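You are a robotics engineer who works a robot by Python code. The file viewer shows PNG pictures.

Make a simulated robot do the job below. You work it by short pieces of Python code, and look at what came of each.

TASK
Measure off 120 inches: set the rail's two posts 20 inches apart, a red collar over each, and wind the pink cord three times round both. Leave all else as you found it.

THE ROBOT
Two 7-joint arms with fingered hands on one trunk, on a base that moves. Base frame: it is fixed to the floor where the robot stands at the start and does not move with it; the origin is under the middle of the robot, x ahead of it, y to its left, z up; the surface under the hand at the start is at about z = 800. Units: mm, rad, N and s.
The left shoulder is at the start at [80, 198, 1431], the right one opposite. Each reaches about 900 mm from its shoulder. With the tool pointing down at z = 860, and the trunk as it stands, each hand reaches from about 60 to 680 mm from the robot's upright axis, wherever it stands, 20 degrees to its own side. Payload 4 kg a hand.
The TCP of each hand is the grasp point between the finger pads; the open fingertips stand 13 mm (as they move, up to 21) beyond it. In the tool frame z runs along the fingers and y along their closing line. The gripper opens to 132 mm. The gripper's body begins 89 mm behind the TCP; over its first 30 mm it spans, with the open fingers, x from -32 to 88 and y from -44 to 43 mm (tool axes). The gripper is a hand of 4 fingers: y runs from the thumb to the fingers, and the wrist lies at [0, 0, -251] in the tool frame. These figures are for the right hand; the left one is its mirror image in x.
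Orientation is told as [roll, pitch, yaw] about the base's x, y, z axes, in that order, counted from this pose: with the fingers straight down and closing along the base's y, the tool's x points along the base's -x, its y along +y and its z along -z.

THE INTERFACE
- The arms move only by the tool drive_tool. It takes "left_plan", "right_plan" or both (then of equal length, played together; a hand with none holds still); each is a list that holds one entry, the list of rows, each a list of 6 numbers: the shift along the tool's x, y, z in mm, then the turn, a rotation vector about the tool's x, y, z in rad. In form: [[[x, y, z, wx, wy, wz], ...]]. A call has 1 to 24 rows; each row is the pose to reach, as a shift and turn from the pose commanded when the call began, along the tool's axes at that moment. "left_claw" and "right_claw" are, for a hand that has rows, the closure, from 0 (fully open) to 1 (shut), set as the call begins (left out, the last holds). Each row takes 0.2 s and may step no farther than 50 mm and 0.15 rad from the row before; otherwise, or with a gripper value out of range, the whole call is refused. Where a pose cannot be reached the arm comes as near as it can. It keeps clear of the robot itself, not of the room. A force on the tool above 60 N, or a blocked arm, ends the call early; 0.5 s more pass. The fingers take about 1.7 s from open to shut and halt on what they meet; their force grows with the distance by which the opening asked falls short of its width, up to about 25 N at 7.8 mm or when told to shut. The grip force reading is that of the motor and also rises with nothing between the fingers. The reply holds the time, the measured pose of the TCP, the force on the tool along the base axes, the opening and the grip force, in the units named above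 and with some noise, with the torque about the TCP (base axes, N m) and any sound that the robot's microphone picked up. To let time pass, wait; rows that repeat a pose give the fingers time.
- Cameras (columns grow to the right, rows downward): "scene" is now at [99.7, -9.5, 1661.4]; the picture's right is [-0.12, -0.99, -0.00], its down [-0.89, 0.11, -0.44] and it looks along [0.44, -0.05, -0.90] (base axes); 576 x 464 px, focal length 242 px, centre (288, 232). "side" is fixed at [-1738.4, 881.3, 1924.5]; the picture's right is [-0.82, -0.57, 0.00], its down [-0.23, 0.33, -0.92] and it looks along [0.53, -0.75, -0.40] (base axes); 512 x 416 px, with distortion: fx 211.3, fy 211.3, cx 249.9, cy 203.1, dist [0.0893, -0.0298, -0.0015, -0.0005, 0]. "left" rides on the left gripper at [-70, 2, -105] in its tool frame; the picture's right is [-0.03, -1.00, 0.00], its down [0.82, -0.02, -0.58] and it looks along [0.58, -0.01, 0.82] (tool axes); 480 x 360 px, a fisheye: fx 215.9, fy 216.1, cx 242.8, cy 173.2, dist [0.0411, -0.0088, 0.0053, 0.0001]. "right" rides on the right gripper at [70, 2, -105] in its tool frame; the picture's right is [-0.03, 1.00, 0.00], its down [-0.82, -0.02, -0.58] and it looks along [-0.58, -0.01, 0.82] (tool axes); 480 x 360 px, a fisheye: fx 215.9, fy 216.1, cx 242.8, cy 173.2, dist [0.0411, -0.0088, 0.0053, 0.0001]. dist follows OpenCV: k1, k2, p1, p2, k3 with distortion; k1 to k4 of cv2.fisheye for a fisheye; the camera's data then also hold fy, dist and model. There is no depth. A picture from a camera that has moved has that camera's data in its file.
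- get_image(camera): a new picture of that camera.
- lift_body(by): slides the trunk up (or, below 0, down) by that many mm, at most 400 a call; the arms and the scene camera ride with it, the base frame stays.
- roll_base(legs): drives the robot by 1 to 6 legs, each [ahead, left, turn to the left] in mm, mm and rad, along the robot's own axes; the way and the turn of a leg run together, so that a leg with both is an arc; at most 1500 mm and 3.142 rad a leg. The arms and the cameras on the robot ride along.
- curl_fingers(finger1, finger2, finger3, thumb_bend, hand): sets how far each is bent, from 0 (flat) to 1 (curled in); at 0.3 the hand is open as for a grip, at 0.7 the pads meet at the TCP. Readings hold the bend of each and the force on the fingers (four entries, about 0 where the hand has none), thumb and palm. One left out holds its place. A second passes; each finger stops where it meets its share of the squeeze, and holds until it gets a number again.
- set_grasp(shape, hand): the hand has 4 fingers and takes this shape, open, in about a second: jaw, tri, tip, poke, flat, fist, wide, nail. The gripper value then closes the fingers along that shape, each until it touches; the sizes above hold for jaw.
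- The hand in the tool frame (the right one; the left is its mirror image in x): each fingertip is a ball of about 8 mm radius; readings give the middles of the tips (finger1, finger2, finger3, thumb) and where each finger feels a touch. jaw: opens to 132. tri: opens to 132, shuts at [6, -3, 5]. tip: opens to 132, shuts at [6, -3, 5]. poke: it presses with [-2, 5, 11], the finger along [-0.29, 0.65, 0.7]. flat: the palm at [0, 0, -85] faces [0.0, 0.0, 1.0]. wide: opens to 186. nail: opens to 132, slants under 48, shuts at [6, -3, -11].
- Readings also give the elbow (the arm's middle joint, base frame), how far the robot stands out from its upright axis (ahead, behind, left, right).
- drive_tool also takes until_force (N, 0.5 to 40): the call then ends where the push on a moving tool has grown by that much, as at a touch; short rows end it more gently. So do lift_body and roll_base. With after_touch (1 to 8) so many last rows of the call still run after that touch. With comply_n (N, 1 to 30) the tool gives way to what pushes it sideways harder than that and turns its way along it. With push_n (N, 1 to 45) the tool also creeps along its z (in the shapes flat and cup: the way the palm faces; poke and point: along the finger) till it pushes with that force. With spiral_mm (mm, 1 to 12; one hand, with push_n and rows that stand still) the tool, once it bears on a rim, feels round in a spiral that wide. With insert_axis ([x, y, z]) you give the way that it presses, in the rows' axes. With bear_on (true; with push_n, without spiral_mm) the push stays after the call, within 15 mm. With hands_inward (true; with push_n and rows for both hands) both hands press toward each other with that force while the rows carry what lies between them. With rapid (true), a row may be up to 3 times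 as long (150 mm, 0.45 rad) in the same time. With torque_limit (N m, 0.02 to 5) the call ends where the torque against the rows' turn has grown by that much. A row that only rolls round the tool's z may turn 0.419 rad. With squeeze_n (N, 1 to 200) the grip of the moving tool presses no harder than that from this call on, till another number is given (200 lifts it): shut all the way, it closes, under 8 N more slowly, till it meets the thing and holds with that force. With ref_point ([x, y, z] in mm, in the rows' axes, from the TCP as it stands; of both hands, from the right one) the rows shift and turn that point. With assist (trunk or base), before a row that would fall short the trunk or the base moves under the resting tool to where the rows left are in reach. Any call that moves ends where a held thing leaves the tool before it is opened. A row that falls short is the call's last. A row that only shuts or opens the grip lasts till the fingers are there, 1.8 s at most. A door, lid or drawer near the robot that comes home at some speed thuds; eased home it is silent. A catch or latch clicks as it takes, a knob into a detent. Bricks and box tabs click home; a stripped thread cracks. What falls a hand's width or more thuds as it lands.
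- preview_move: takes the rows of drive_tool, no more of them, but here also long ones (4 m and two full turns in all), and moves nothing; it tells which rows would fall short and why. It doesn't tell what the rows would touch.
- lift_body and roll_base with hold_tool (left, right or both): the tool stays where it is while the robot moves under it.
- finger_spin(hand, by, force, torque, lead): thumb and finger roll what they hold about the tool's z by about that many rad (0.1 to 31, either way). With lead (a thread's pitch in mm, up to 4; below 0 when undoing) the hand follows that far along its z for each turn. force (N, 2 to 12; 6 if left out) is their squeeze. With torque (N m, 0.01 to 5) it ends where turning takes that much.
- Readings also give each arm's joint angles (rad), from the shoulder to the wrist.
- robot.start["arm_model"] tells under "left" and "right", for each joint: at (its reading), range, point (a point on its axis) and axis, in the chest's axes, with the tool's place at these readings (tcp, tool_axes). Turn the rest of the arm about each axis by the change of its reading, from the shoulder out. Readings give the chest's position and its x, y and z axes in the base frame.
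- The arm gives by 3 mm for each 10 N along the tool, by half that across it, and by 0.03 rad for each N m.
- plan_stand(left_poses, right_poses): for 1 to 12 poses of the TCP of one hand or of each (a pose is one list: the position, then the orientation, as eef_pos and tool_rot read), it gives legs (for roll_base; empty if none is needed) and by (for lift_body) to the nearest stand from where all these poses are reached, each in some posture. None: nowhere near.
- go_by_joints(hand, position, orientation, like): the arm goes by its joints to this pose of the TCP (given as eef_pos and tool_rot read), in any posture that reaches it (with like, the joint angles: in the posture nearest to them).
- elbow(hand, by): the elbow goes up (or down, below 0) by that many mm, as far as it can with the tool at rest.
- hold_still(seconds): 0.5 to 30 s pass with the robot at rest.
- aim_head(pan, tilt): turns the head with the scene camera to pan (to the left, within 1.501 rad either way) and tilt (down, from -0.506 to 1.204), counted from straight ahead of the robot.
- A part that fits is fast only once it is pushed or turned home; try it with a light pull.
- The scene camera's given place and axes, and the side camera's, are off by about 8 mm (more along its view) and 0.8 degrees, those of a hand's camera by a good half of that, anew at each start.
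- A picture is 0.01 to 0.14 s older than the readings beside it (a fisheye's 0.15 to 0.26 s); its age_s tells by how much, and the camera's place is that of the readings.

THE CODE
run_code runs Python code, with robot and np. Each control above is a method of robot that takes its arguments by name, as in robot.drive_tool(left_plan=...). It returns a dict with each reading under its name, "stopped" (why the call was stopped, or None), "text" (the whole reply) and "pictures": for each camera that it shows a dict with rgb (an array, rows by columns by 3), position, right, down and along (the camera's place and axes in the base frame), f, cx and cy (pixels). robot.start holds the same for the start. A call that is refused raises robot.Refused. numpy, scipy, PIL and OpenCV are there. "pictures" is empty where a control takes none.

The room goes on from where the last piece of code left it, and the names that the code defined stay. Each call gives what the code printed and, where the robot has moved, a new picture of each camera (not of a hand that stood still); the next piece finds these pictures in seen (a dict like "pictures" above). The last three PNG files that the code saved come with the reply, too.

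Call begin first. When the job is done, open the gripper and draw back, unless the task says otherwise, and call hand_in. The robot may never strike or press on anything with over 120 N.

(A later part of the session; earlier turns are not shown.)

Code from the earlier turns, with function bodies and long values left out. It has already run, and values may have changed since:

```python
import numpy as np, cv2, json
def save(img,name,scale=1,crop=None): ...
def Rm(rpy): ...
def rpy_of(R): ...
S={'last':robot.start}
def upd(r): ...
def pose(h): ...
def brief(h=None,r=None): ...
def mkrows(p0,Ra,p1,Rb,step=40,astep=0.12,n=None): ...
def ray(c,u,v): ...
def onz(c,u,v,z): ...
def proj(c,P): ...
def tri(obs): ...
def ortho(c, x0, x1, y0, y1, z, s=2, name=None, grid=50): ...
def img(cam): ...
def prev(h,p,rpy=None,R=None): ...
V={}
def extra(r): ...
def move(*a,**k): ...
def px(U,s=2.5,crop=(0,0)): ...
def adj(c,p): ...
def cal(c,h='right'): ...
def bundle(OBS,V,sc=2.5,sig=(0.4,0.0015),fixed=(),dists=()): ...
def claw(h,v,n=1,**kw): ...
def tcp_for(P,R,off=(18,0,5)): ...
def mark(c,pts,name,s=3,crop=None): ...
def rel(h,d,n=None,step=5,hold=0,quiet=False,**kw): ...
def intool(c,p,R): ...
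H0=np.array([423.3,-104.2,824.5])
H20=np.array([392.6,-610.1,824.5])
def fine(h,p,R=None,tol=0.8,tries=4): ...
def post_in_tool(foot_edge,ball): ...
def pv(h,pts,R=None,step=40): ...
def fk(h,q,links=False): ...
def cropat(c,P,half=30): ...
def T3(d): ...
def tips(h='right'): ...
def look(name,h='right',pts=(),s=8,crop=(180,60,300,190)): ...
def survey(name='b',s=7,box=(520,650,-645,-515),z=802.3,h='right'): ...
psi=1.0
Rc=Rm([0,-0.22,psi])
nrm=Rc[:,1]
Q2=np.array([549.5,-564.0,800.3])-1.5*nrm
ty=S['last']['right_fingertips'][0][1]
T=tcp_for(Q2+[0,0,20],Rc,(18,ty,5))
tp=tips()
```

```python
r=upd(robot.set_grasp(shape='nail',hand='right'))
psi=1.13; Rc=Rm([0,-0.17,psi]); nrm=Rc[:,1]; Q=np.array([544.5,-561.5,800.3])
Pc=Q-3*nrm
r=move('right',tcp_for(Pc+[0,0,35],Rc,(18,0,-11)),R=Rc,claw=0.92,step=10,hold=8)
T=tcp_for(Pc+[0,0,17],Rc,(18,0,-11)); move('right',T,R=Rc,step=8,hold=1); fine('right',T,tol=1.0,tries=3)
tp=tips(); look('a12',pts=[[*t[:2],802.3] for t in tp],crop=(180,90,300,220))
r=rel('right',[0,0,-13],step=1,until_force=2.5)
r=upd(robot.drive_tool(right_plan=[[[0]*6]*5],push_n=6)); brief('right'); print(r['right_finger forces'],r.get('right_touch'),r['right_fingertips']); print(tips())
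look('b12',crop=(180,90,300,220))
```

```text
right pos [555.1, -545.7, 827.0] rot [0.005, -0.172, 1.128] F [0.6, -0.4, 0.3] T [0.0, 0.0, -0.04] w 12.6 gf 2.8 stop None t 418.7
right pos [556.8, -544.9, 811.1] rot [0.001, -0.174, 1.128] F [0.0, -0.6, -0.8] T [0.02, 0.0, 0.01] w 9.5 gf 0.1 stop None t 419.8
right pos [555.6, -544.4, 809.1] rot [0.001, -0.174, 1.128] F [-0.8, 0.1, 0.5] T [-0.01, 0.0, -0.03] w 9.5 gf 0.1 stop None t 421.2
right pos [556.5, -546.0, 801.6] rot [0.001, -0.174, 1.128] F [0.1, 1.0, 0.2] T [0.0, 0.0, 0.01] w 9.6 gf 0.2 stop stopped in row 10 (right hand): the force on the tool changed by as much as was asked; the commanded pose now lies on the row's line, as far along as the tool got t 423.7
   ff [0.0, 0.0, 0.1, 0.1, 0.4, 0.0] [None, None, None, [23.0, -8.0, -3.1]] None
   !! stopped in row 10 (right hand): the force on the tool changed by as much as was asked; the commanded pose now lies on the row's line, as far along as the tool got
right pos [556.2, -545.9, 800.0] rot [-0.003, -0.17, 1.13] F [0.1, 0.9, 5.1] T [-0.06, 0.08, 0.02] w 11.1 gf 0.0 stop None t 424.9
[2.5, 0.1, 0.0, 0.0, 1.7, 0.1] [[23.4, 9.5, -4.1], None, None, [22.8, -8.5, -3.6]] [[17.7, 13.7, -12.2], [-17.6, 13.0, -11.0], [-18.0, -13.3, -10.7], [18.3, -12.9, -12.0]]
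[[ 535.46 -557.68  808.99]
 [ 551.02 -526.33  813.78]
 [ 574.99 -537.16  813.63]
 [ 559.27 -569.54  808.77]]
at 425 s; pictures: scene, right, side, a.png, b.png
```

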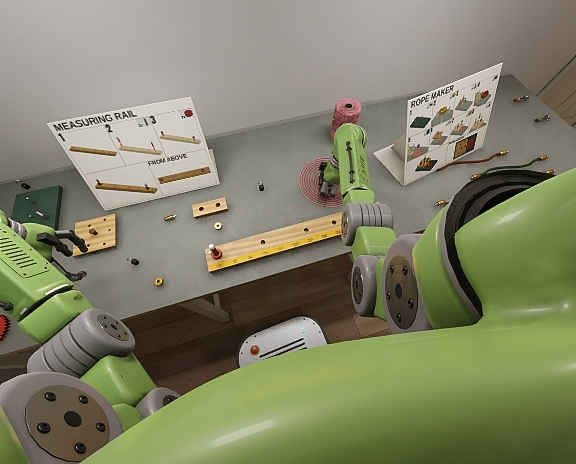

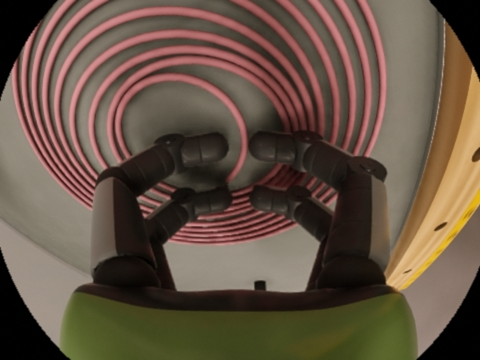

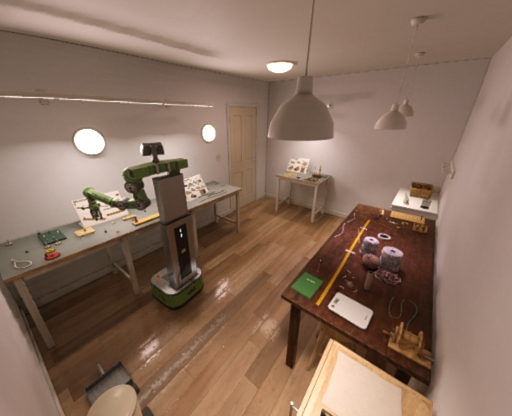

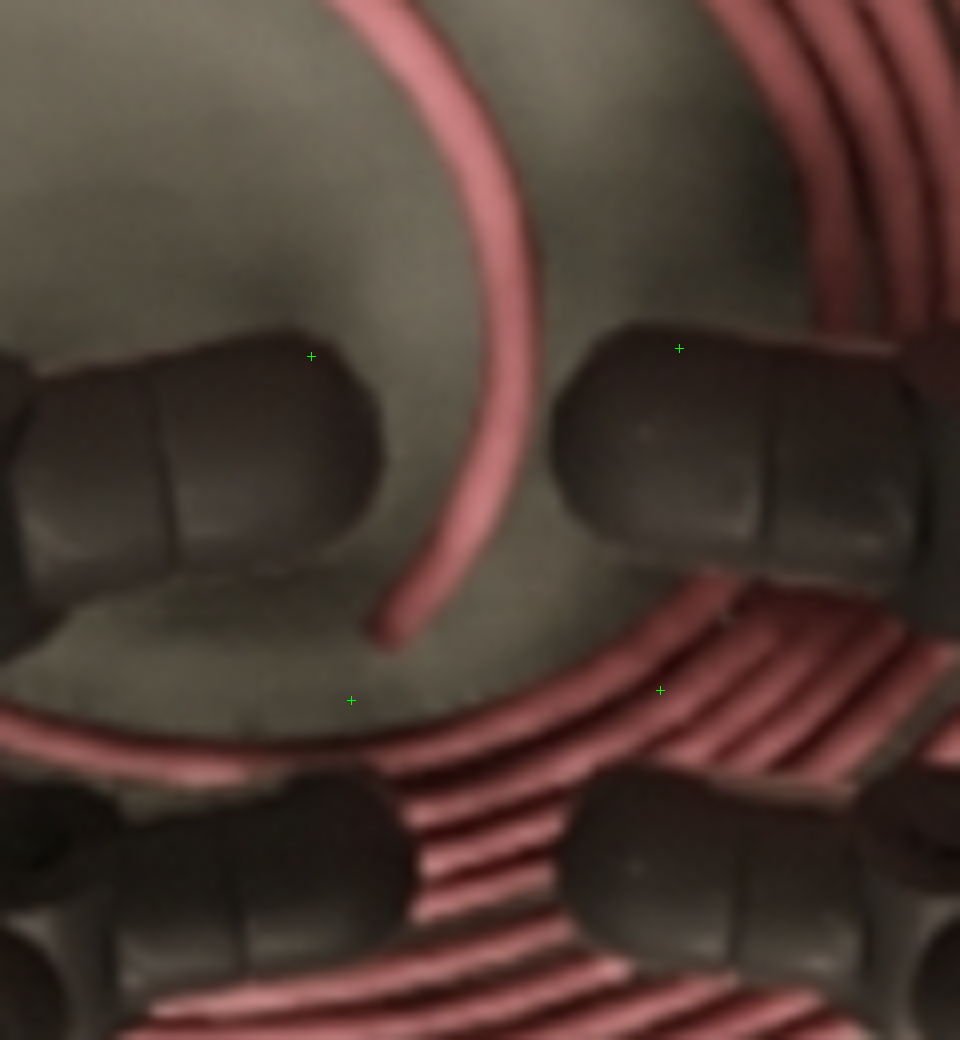

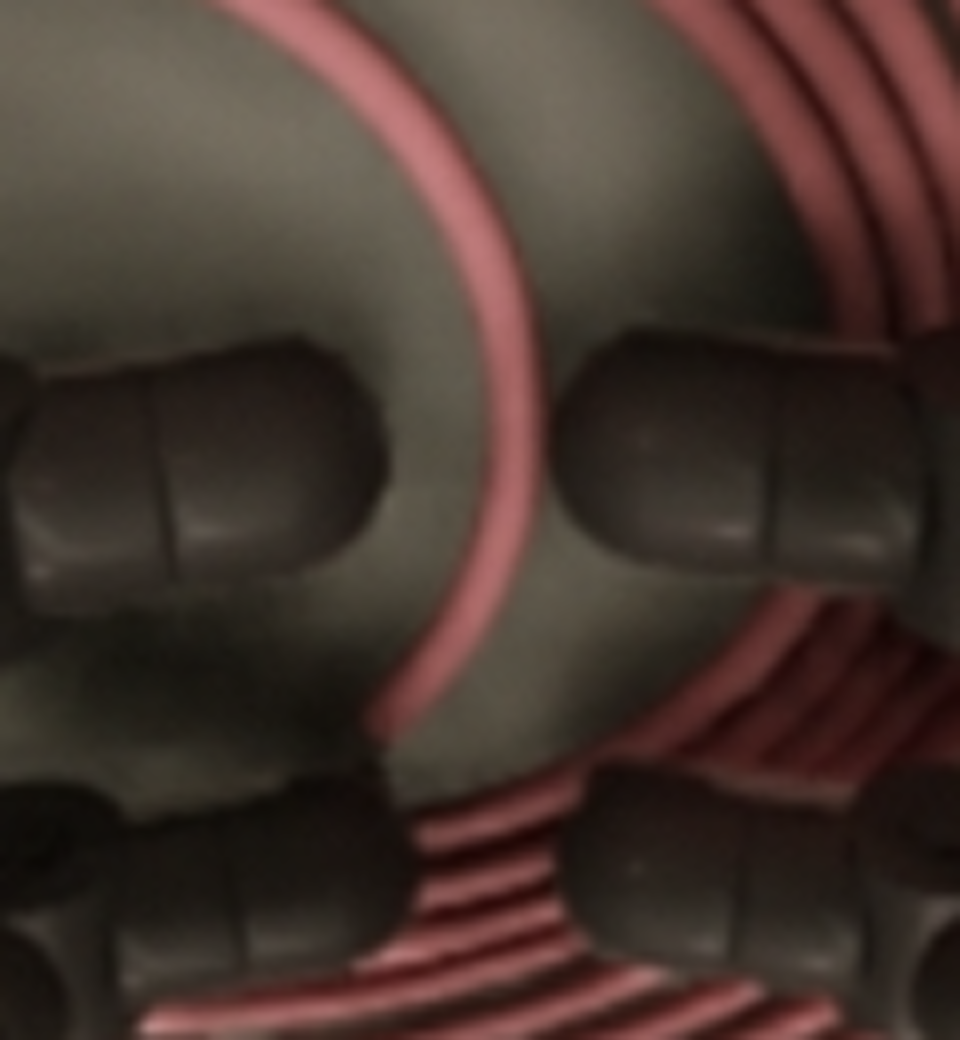

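```python
r=claw('right',1.0,8,push_n=5,squeeze_n=5); brief('right'); print(r['right_finger forces'],r.get('right_touch'),r['right_fingertips']); print(tips())
look('a13',crop=(180,90,300,220))
r=rel('right',[0,0,25],step=2.5,hold=2); print(r['right_fingertips'])
look('b13',crop=(180,90,300,220))
```

```text
right pos [554.8, -546.8, 801.9] rot [-0.003, -0.17, 1.13] F [-0.4, -0.2, 4.1] T [-0.1, 0.05, 0.0] w 0.2 gf 5.2 stop None t 426.8
[1.7, 0.0, 0.0, 0.1, 2.1, 0.0] [[23.0, 3.1, -3.0], None, None, [23.1, -1.1, -3.2]] [[17.8, 6.8, -9.2], [-17.5, 4.9, -9.3], [-18.0, -6.4, -8.6], [17.7, -5.6, -9.8]]
[[ 540.48 -561.16  807.94]
 [ 557.03 -530.52  814.01]
 [ 567.51 -534.79  813.44]
 [ 551.69 -566.46  808.58]]
right pos [556.3, -545.5, 824.2] rot [0.0, -0.173, 1.129] F [0.2, 0.7, 0.1] T [0.0, -0.02, 0.02] w 0.2 gf 2.8 stop None t 429.2
   ff [0.1, 0.1, 0.0, 0.1, 0.0, 0.0] None [-0.25, 0.33, 0.17]
[[17.8, 6.8, -9.2], [-17.6, 7.0, -9.4], [-18.0, -6.4, -8.6], [17.7, -5.6, -9.8]]
at 429 s; pictures: scene, right, side, a.png, b.png
```

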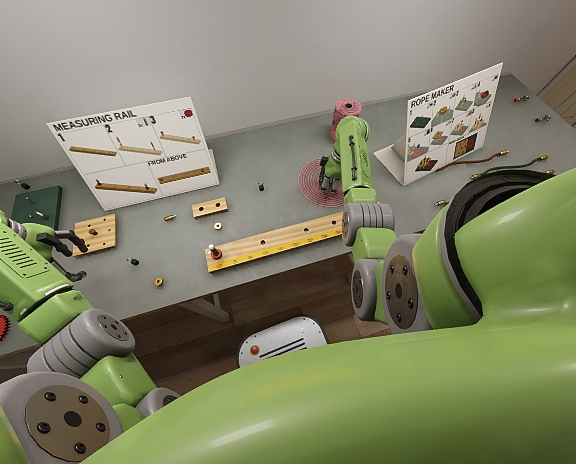

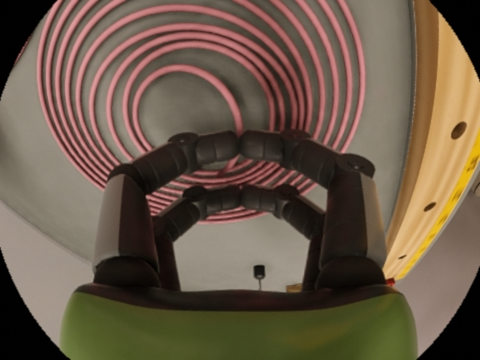

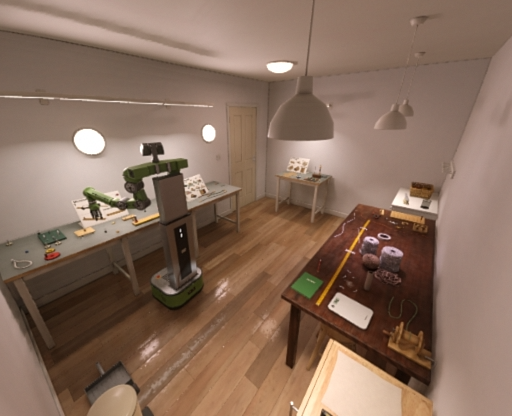

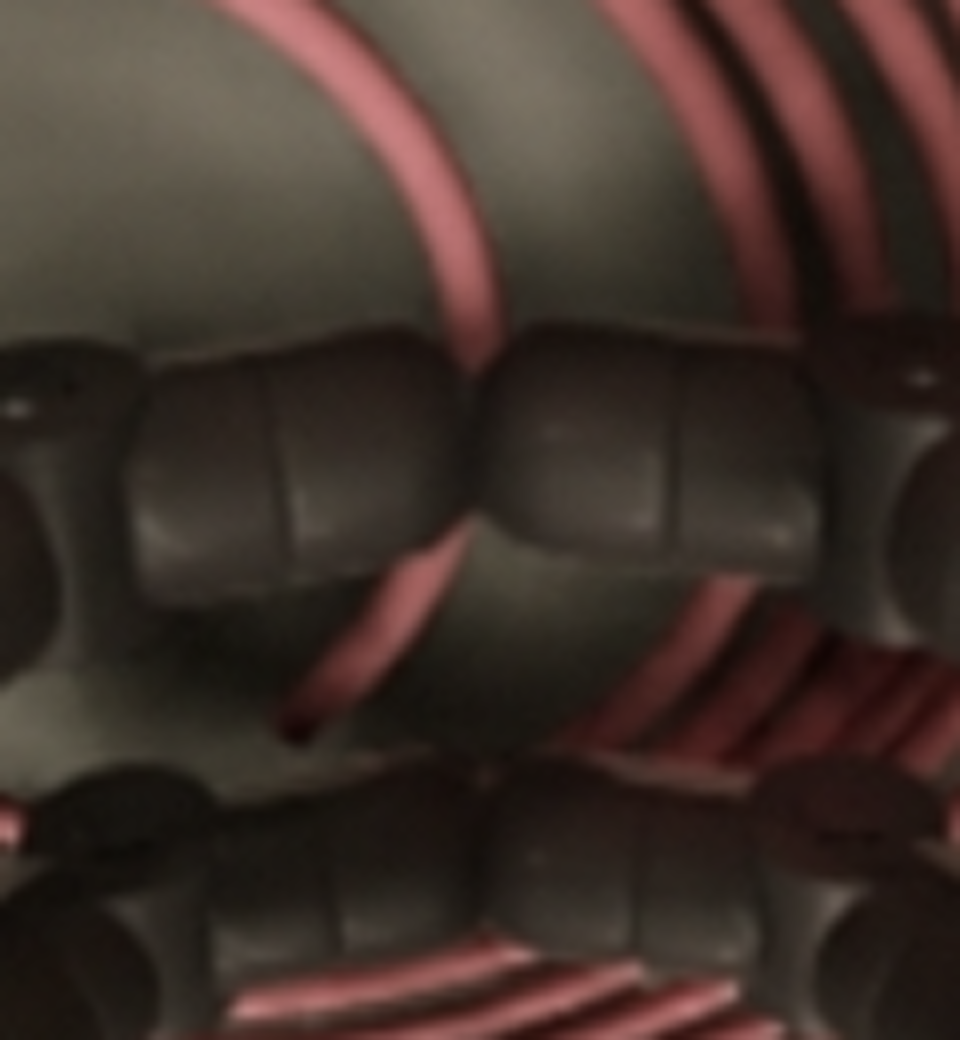

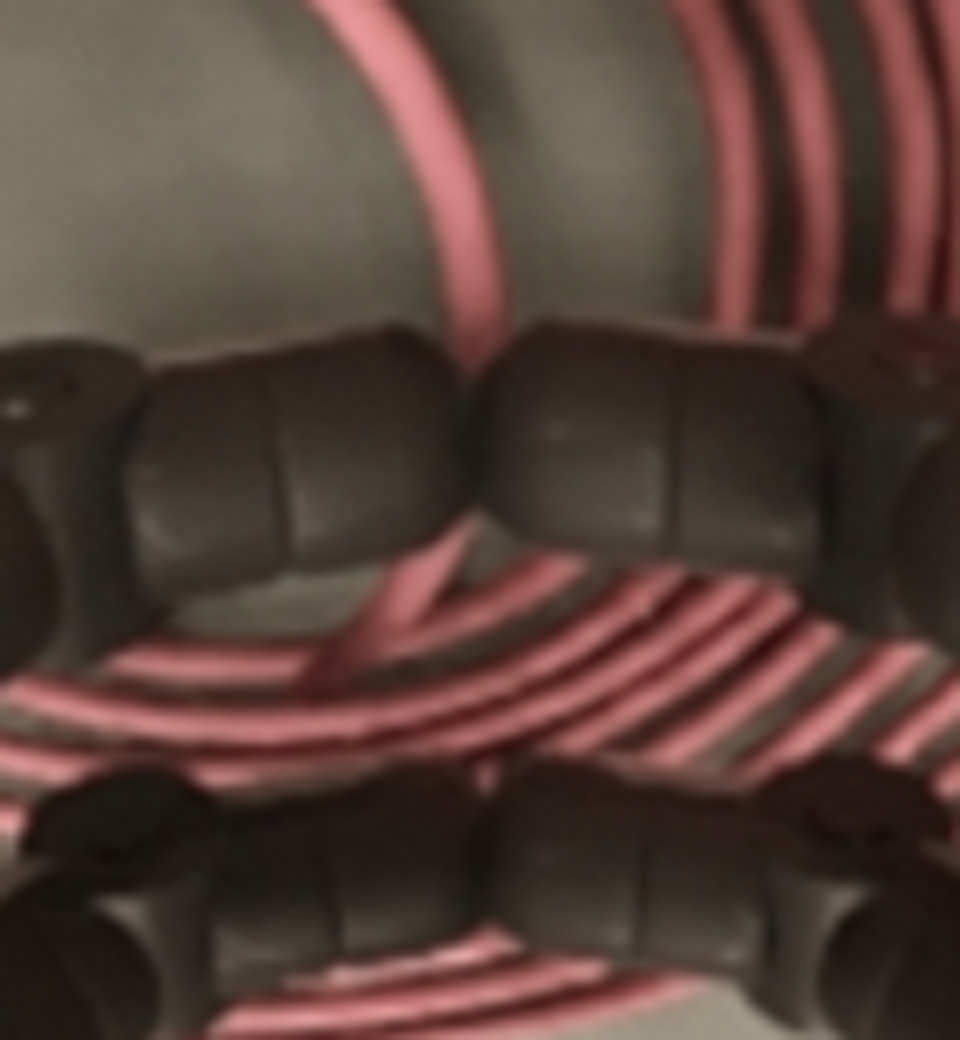

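```python
p,_=pose('right')
r=rel('right',[10,-10,110],step=8,hold=2)
c=img('right'); save(c,'a.png',2.5)
c=img('scene'); save(c,'b.png',6,(260,110,420,240))
print(r['right_fingertips'],r['right_grasp_force'])
```

```text
right pos [564.1, -554.7, 933.2] rot [-0.001, -0.173, 1.129] F [-0.2, 0.0, 0.3] T [0.02, 0.01, -0.01] w 0.2 gf 3.0 stop None t 432.5
   ff [0.1, 0.1, 0.0, 0.0, 0.0, 0.0] None [-0.12, 0.27, 0.11]
[[17.8, 6.8, -9.2], [-17.6, 7.0, -9.4], [-18.0, -6.4, -8.6], [17.7, -5.6, -9.8]] 3.0
at 433 s; pictures: scene, right, side, a.png, b.png
```

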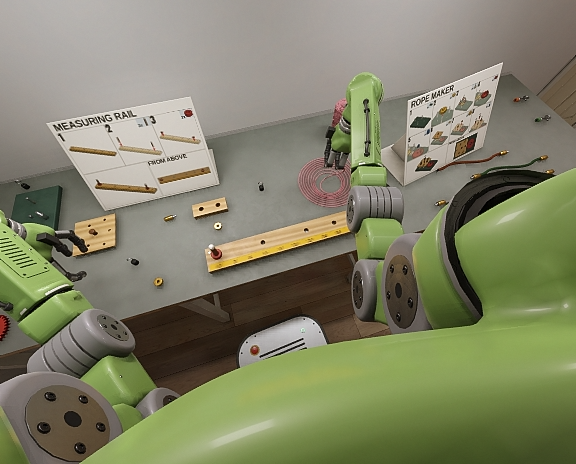

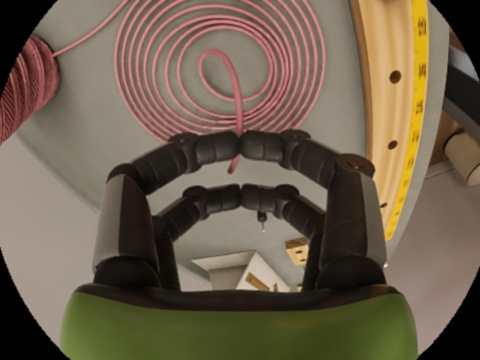

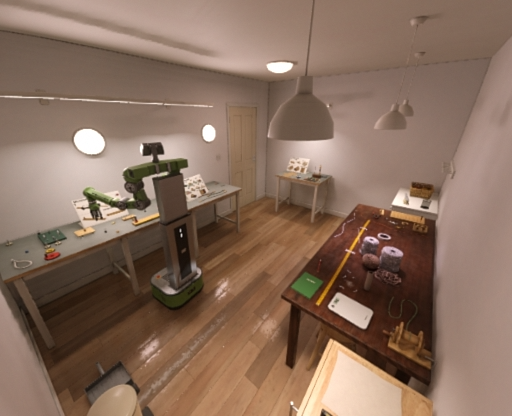

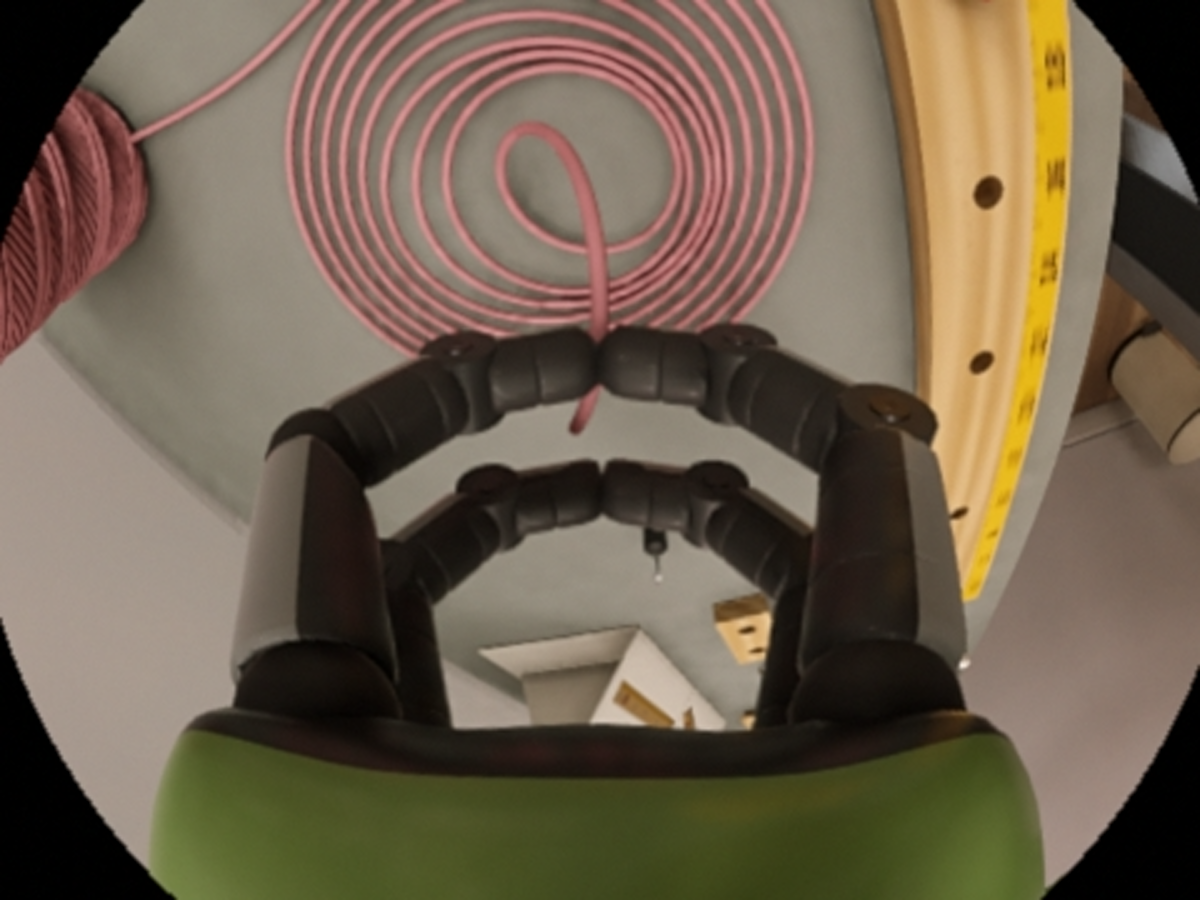

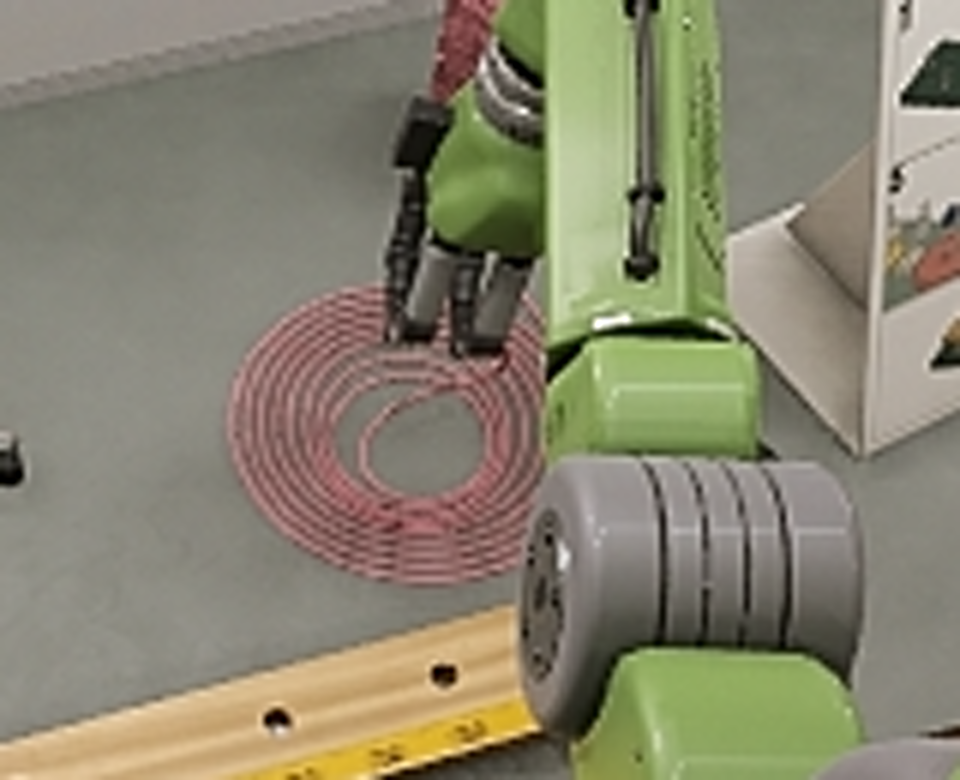

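```python
def views(zoom=(180,100,420,290),s=5):
    c=img('right'); V['r']=c; save(c,'a.png',2.5)
    c=img('scene'); V['s']=c; save(c,'b.png',s,zoom)
Rw=Rm([0,-0.17,0.0])
r=move('right',[470,-680,925],R=Rw,step=12,astep=0.08,hold=2)
views()
```

```text
right pos [471.5, -682.4, 927.1] rot [-0.003, -0.17, 0.001] F [-0.4, -0.7, 0.1] T [-0.02, 0.02, 0.01] w 0.2 gf 3.1 stop None t 436.0
at 436 s; pictures: scene, right, side, a.png, b.png
```

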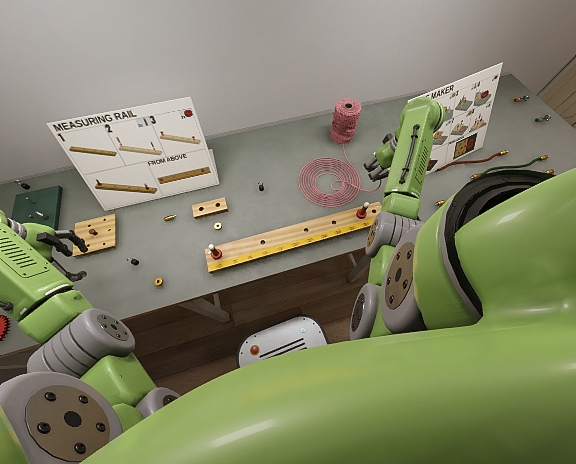

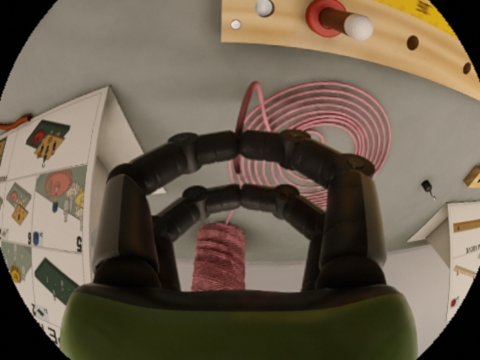

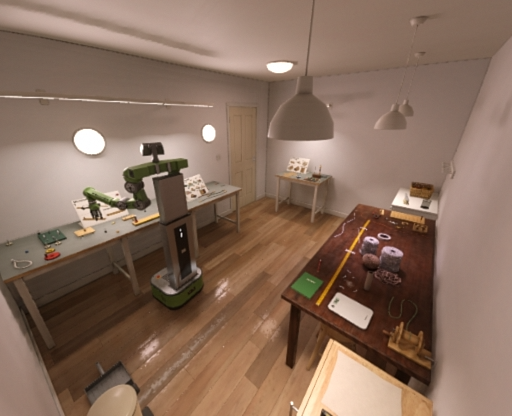

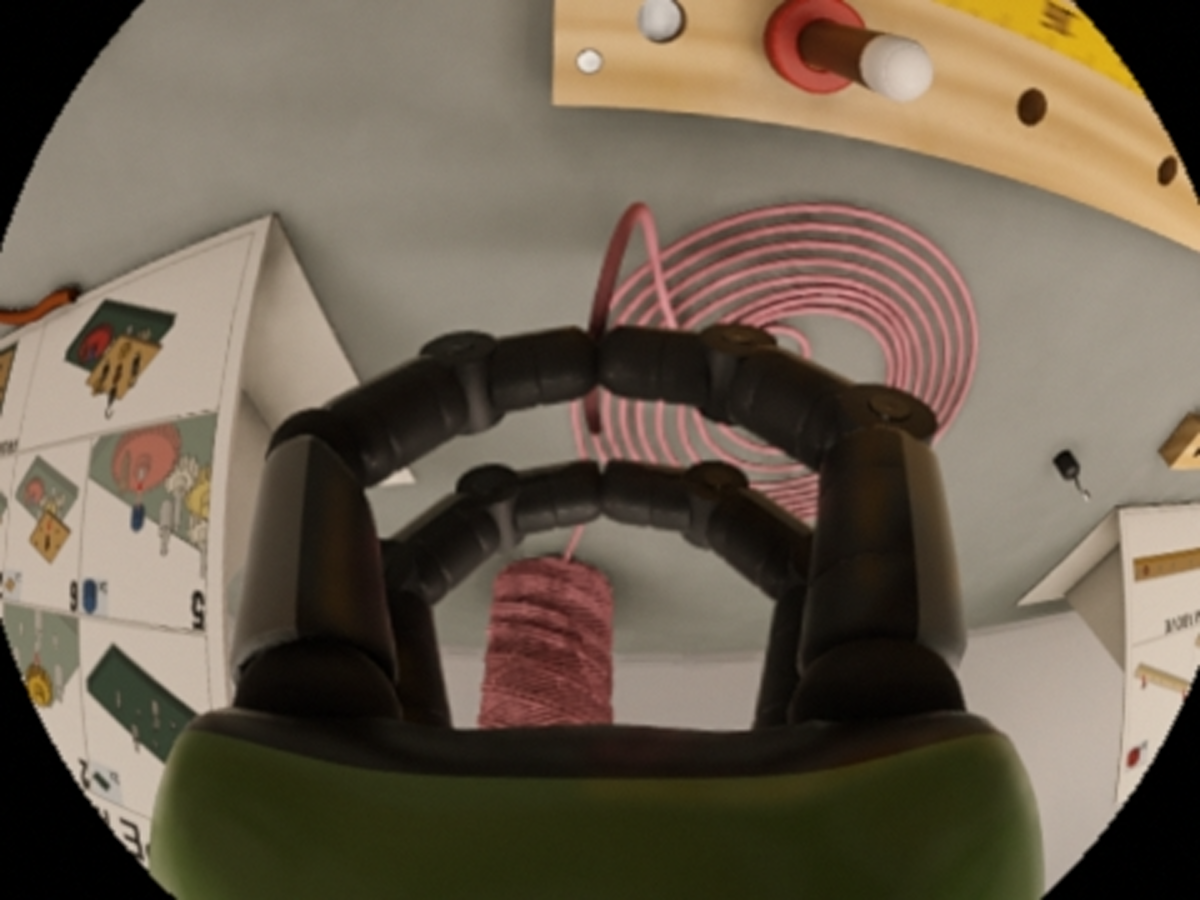

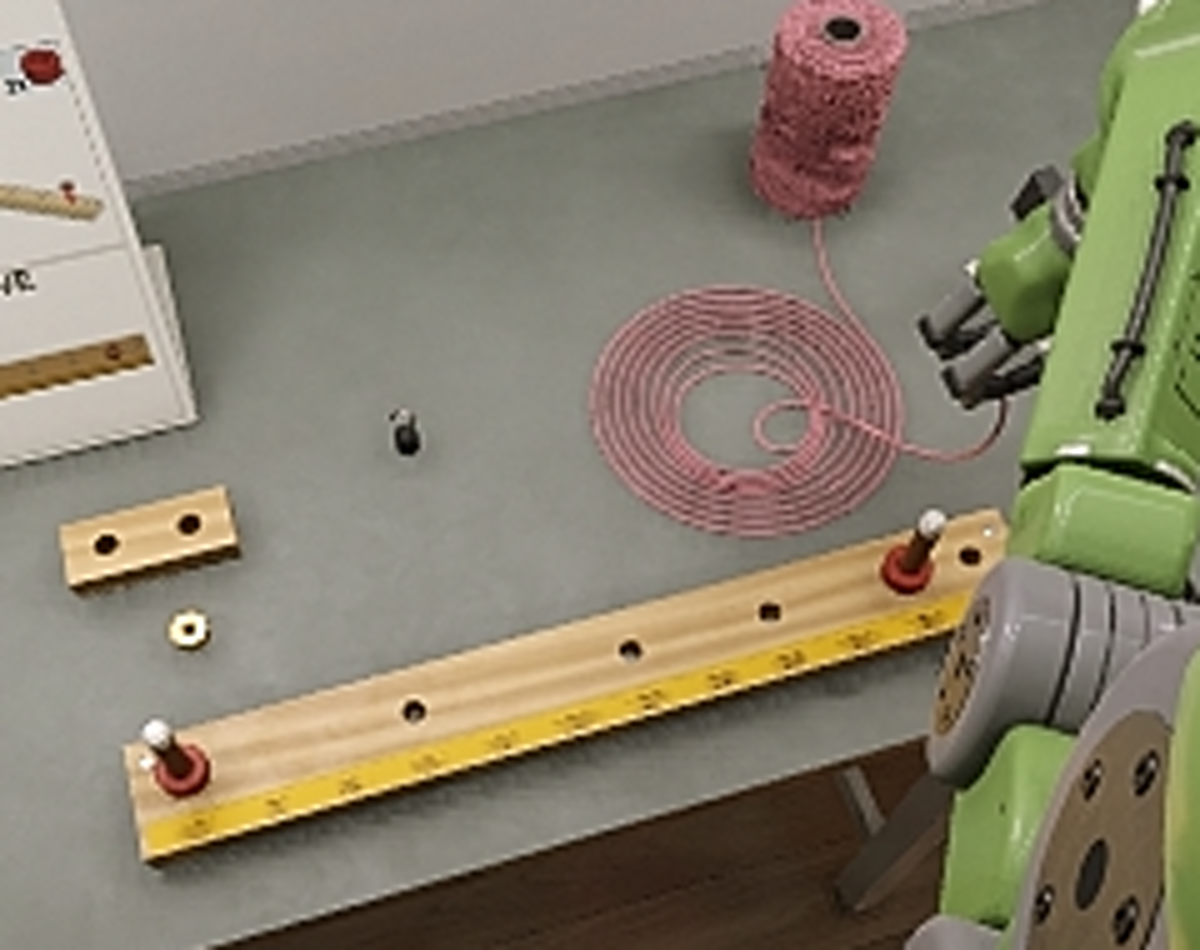

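```python
r=move('right',[480,-720,860],R=Rw,step=12,hold=2)
look('a14',crop=(180,70,300,200))
r=claw('right',1.0,6,squeeze_n=12); print(r['right_fingertips'],r['right_grasp_force'])
look('b14',crop=(180,70,300,200))
```

```text
right pos [478.7, -719.5, 856.1] rot [-0.002, -0.17, 0.005] F [0.0, 0.9, 0.2] T [0.02, 0.01, 0.0] w 0.2 gf 3.0 stop None t 437.9
[[17.8, 6.8, -9.2], [-18.2, 5.8, -10.2], [-17.8, -4.7, -9.8], [17.7, -5.6, -9.8]] 5.7
at 439 s; pictures: scene, right, side, a.png, b.png
```

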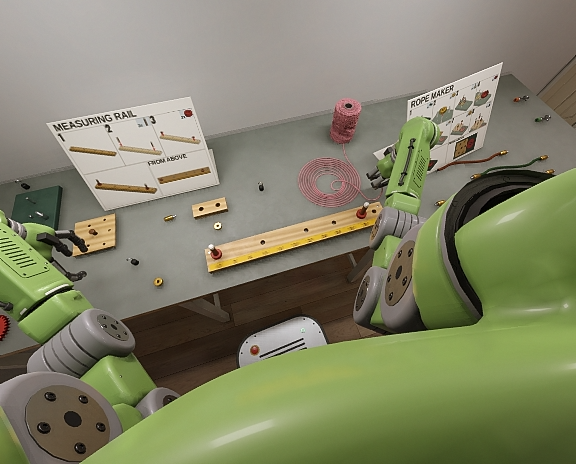

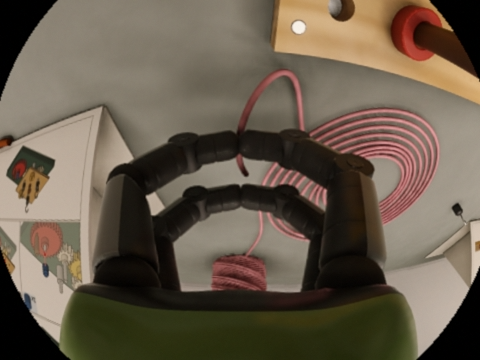

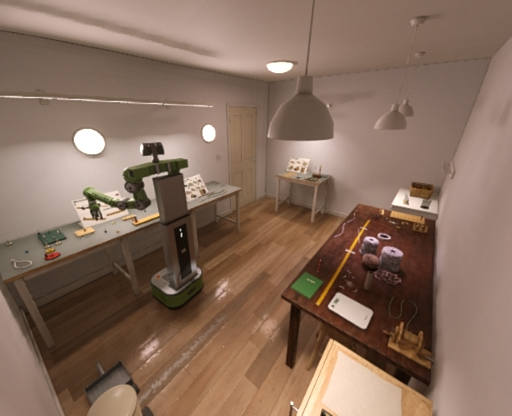

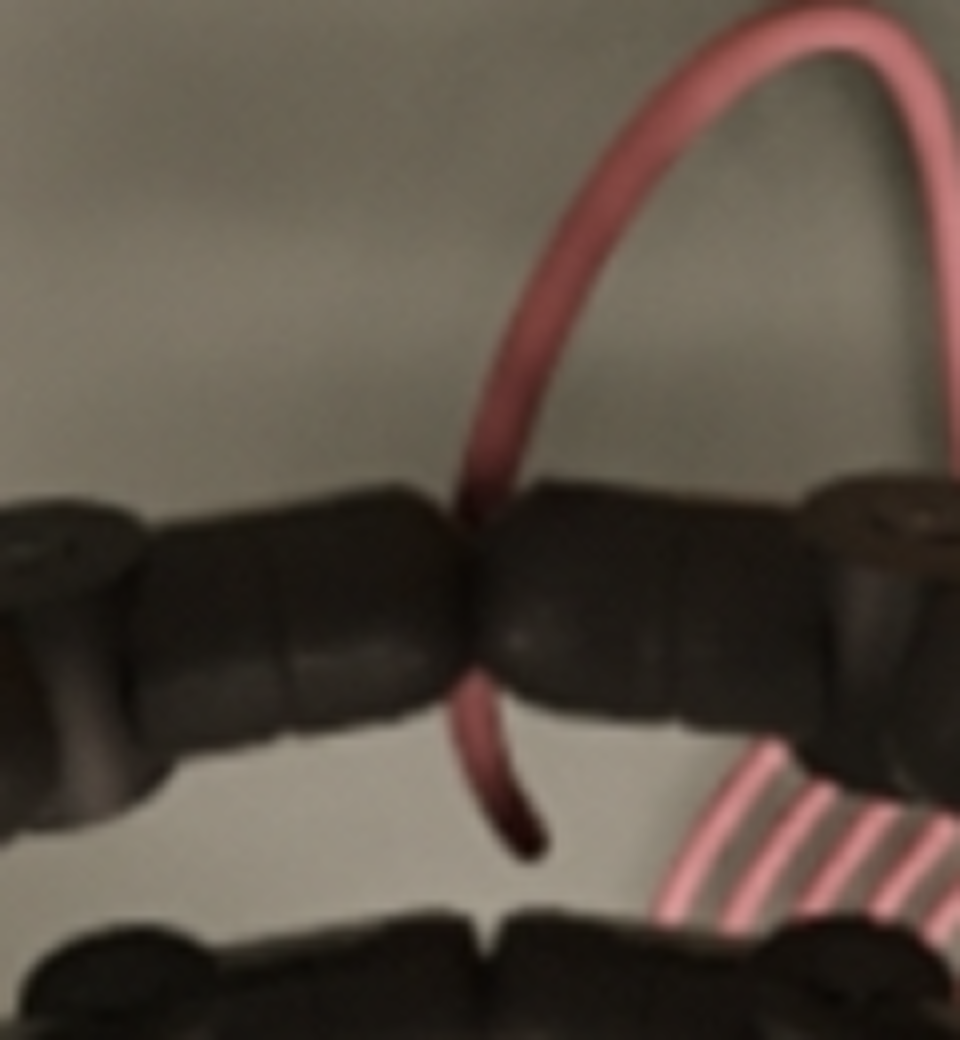

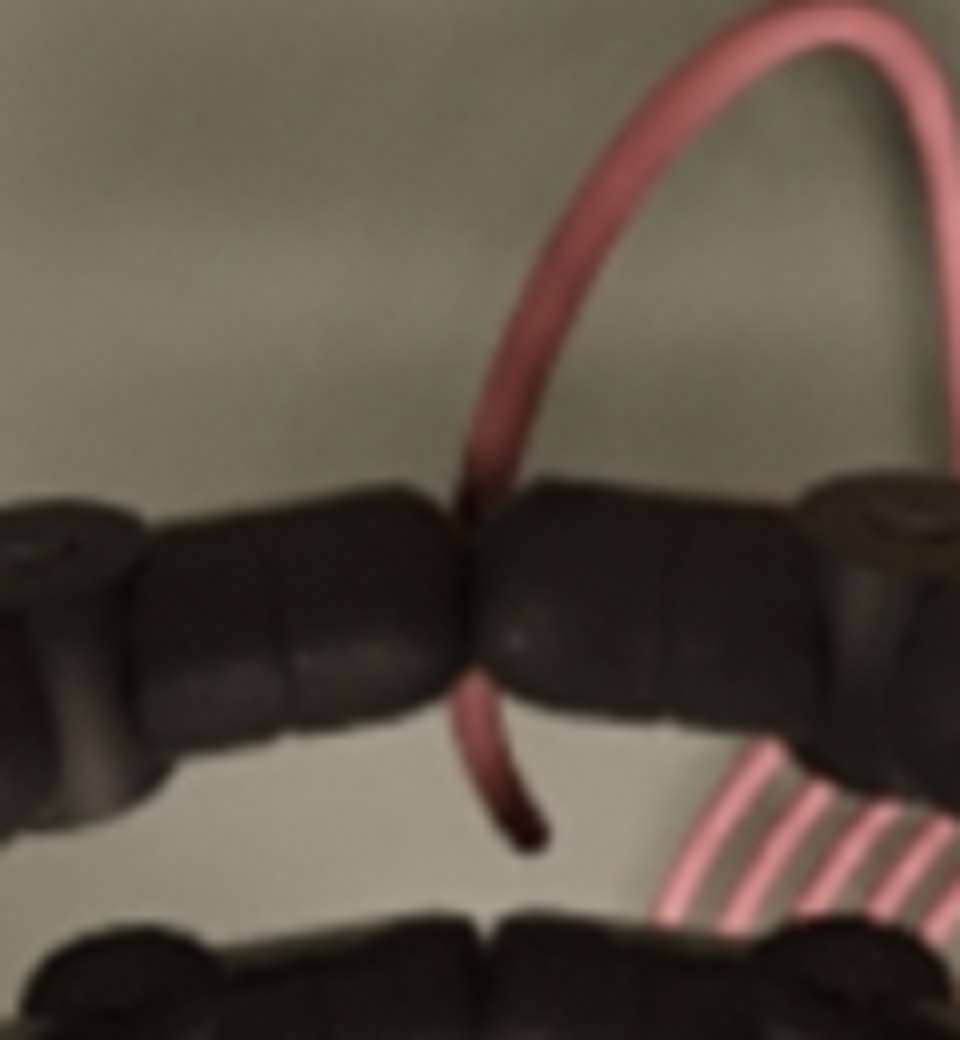

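```python
r=claw('right',1.0,6,squeeze_n=20); print(r['right_fingertips'],r['right_grasp_force'])
look('a15',crop=(180,70,300,200))
r=upd(robot.hold_still(seconds=3)); print(r['right_fingertips'],r['right_grasp_force'],r['right_mean force'])
look('b15',crop=(180,70,300,200))
```

```text
[[17.8, 6.5, -10.3], [-18.2, 5.8, -10.2], [-17.8, -4.7, -9.8], [17.7, -5.6, -9.8]] 9.1
[[17.8, 6.5, -10.3], [-18.2, 5.8, -10.2], [-17.8, -4.7, -9.8], [17.7, -5.6, -9.8]] 8.5 [-0.19, -0.02, -0.06]
at 444 s; pictures: scene, side, a.png, b.png
```

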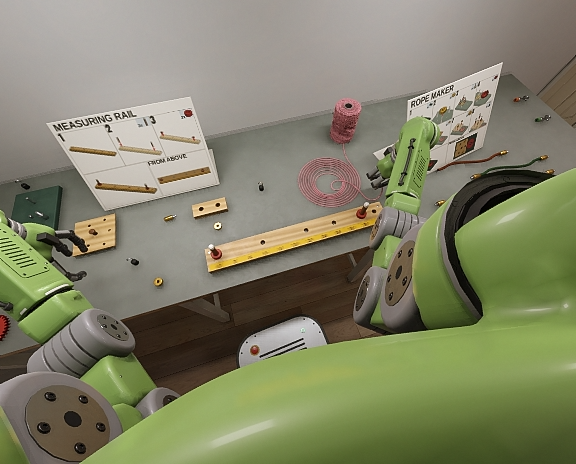

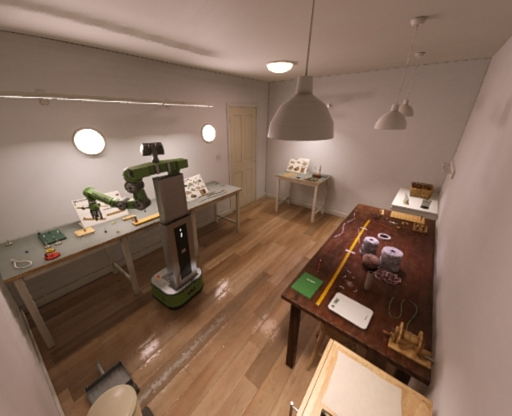

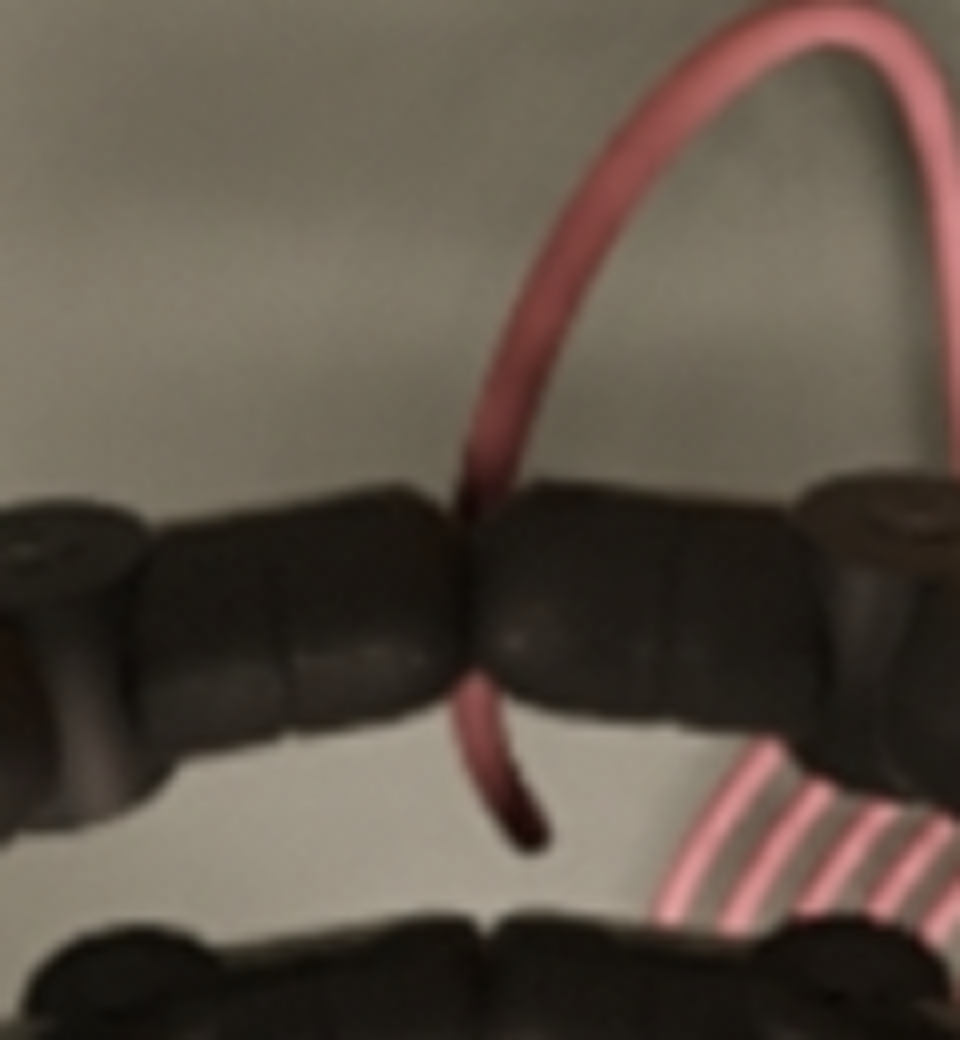

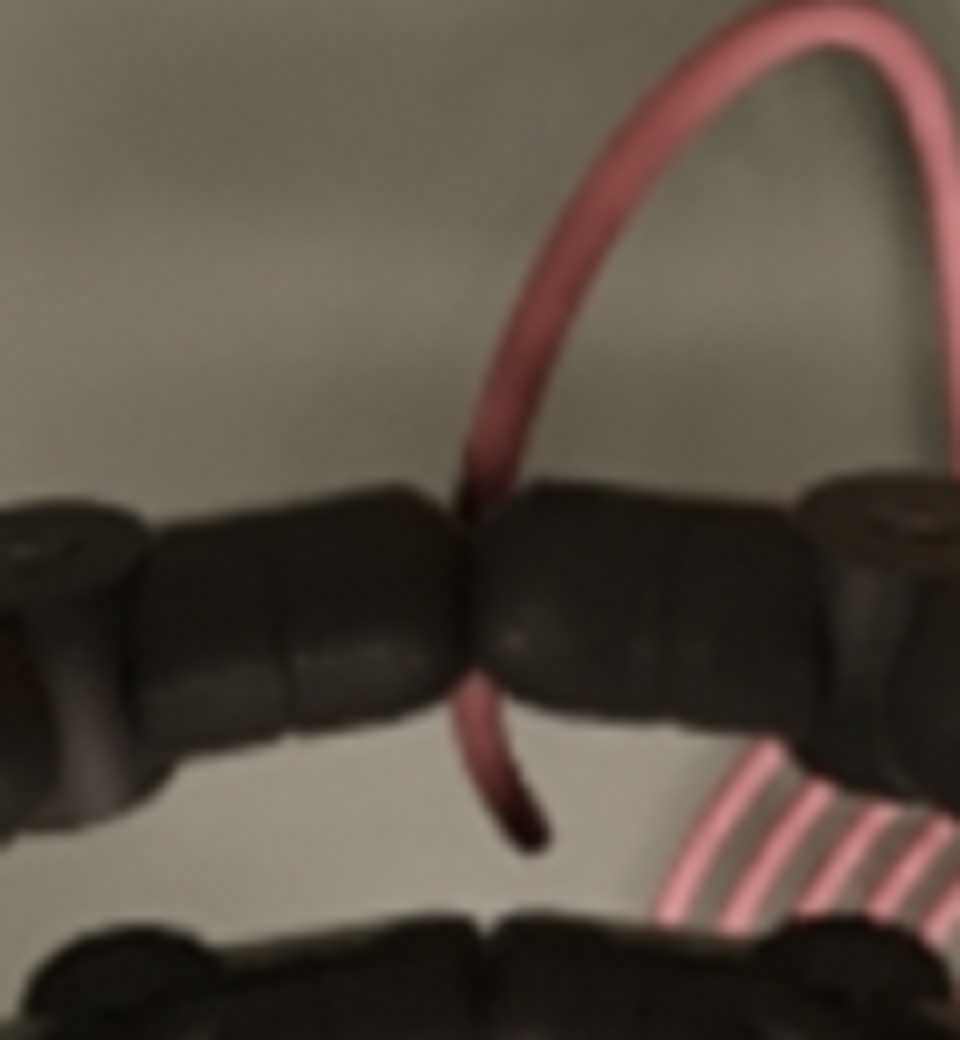

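```python
Rw=Rm([0,0,0.0])
move('right',[475,-700,880],R=Rw,step=12,hold=1)
r=upd(robot.roll_base(legs=[[-45,20,0]],hold_tool='right')); extra(r); brief(); print(r['robot x, y, heading'],r['chest position'])
PB=H20[:2]; PA=H0[:2]; LU=np.linalg.norm(PA-PB); eu=(PA-PB)/LU; ev=np.array([eu[1],-eu[0]])
def W(u,v,z): return np.r_[PB+u*eu+v*ev,z]
def UV(p): d=np.array(p[:2])-PB; return np.array([d@eu,d@ev])
EU,EV,RC=80,60,38
def arc(cu,cv,a0,a1,n=4): return [(cu+RC*np.cos(a),cv+RC*np.sin(a)) for a in np.linspace(a0,a1,n)]
endB=arc(-EU+RC,EV-RC,np.pi/2,np.pi)+arc(-EU+RC,-EV+RC,np.pi,1.5*np.pi)
endA=arc(LU+EU-RC,-EV+RC,-np.pi/2,0)+arc(LU+EU-RC,EV-RC,0,np.pi/2)
pts=[W(u,v,862) for u,v in endB+[(150,-EV),(250,-EV),(350,-EV)]+endA+[(350,EV),(150,EV),(0,EV)]]
pv('right',pts,Rw); print(np.array(pts).round())
views()
```

```text
right pos [475.4, -699.0, 881.1] rot [0.0, -0.001, -0.005] F [-0.1, -0.7, -0.2] T [-0.03, -0.03, 0.0] w 0.2 gf 9.7 stop None t 444.7
left pos [403.0, 224.0, 997.2] rot [0.001, -0.001, 1.503] F [0.8, -0.2, 0.9] T [0.02, -0.03, 0.01] w 50.4 gf 0.0 stop None t 446.9
right pos [475.7, -700.4, 880.3] rot [0.002, -0.001, -0.005] F [0.7, -0.1, 0.3] T [-0.02, -0.02, -0.01] w 0.2 gf 8.9 stop None t 446.9
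[-51.0, -175.2, 0.003] [-50.0, -174.1, 1330.9]
every row is in reach
[[ 450. -656.  862.]
 [ 444. -674.  862.]
 [ 429. -687.  862.]
 [ 410. -691.  862.]
 [ 366. -689.  862.]
 [ 347. -682.  862.]
 [ 334. -668.  862.]
 [ 330. -648.  862.]
 [ 342. -457.  862.]
 [ 348. -357.  862.]
 [ 354. -257.  862.]
 [ 366.  -59.  862.]
 [ 372.  -40.  862.]
 [ 387.  -27.  862.]
 [ 406.  -23.  862.]
 [ 450.  -26.  862.]
 [ 469.  -32.  862.]
 [ 482.  -47.  862.]
 [ 486.  -66.  862.]
 [ 474. -264.  862.]
 [ 462. -464.  862.]
 [ 452. -614.  862.]]
at 447 s; pictures: scene, right, left, side, a.png, b.png
```

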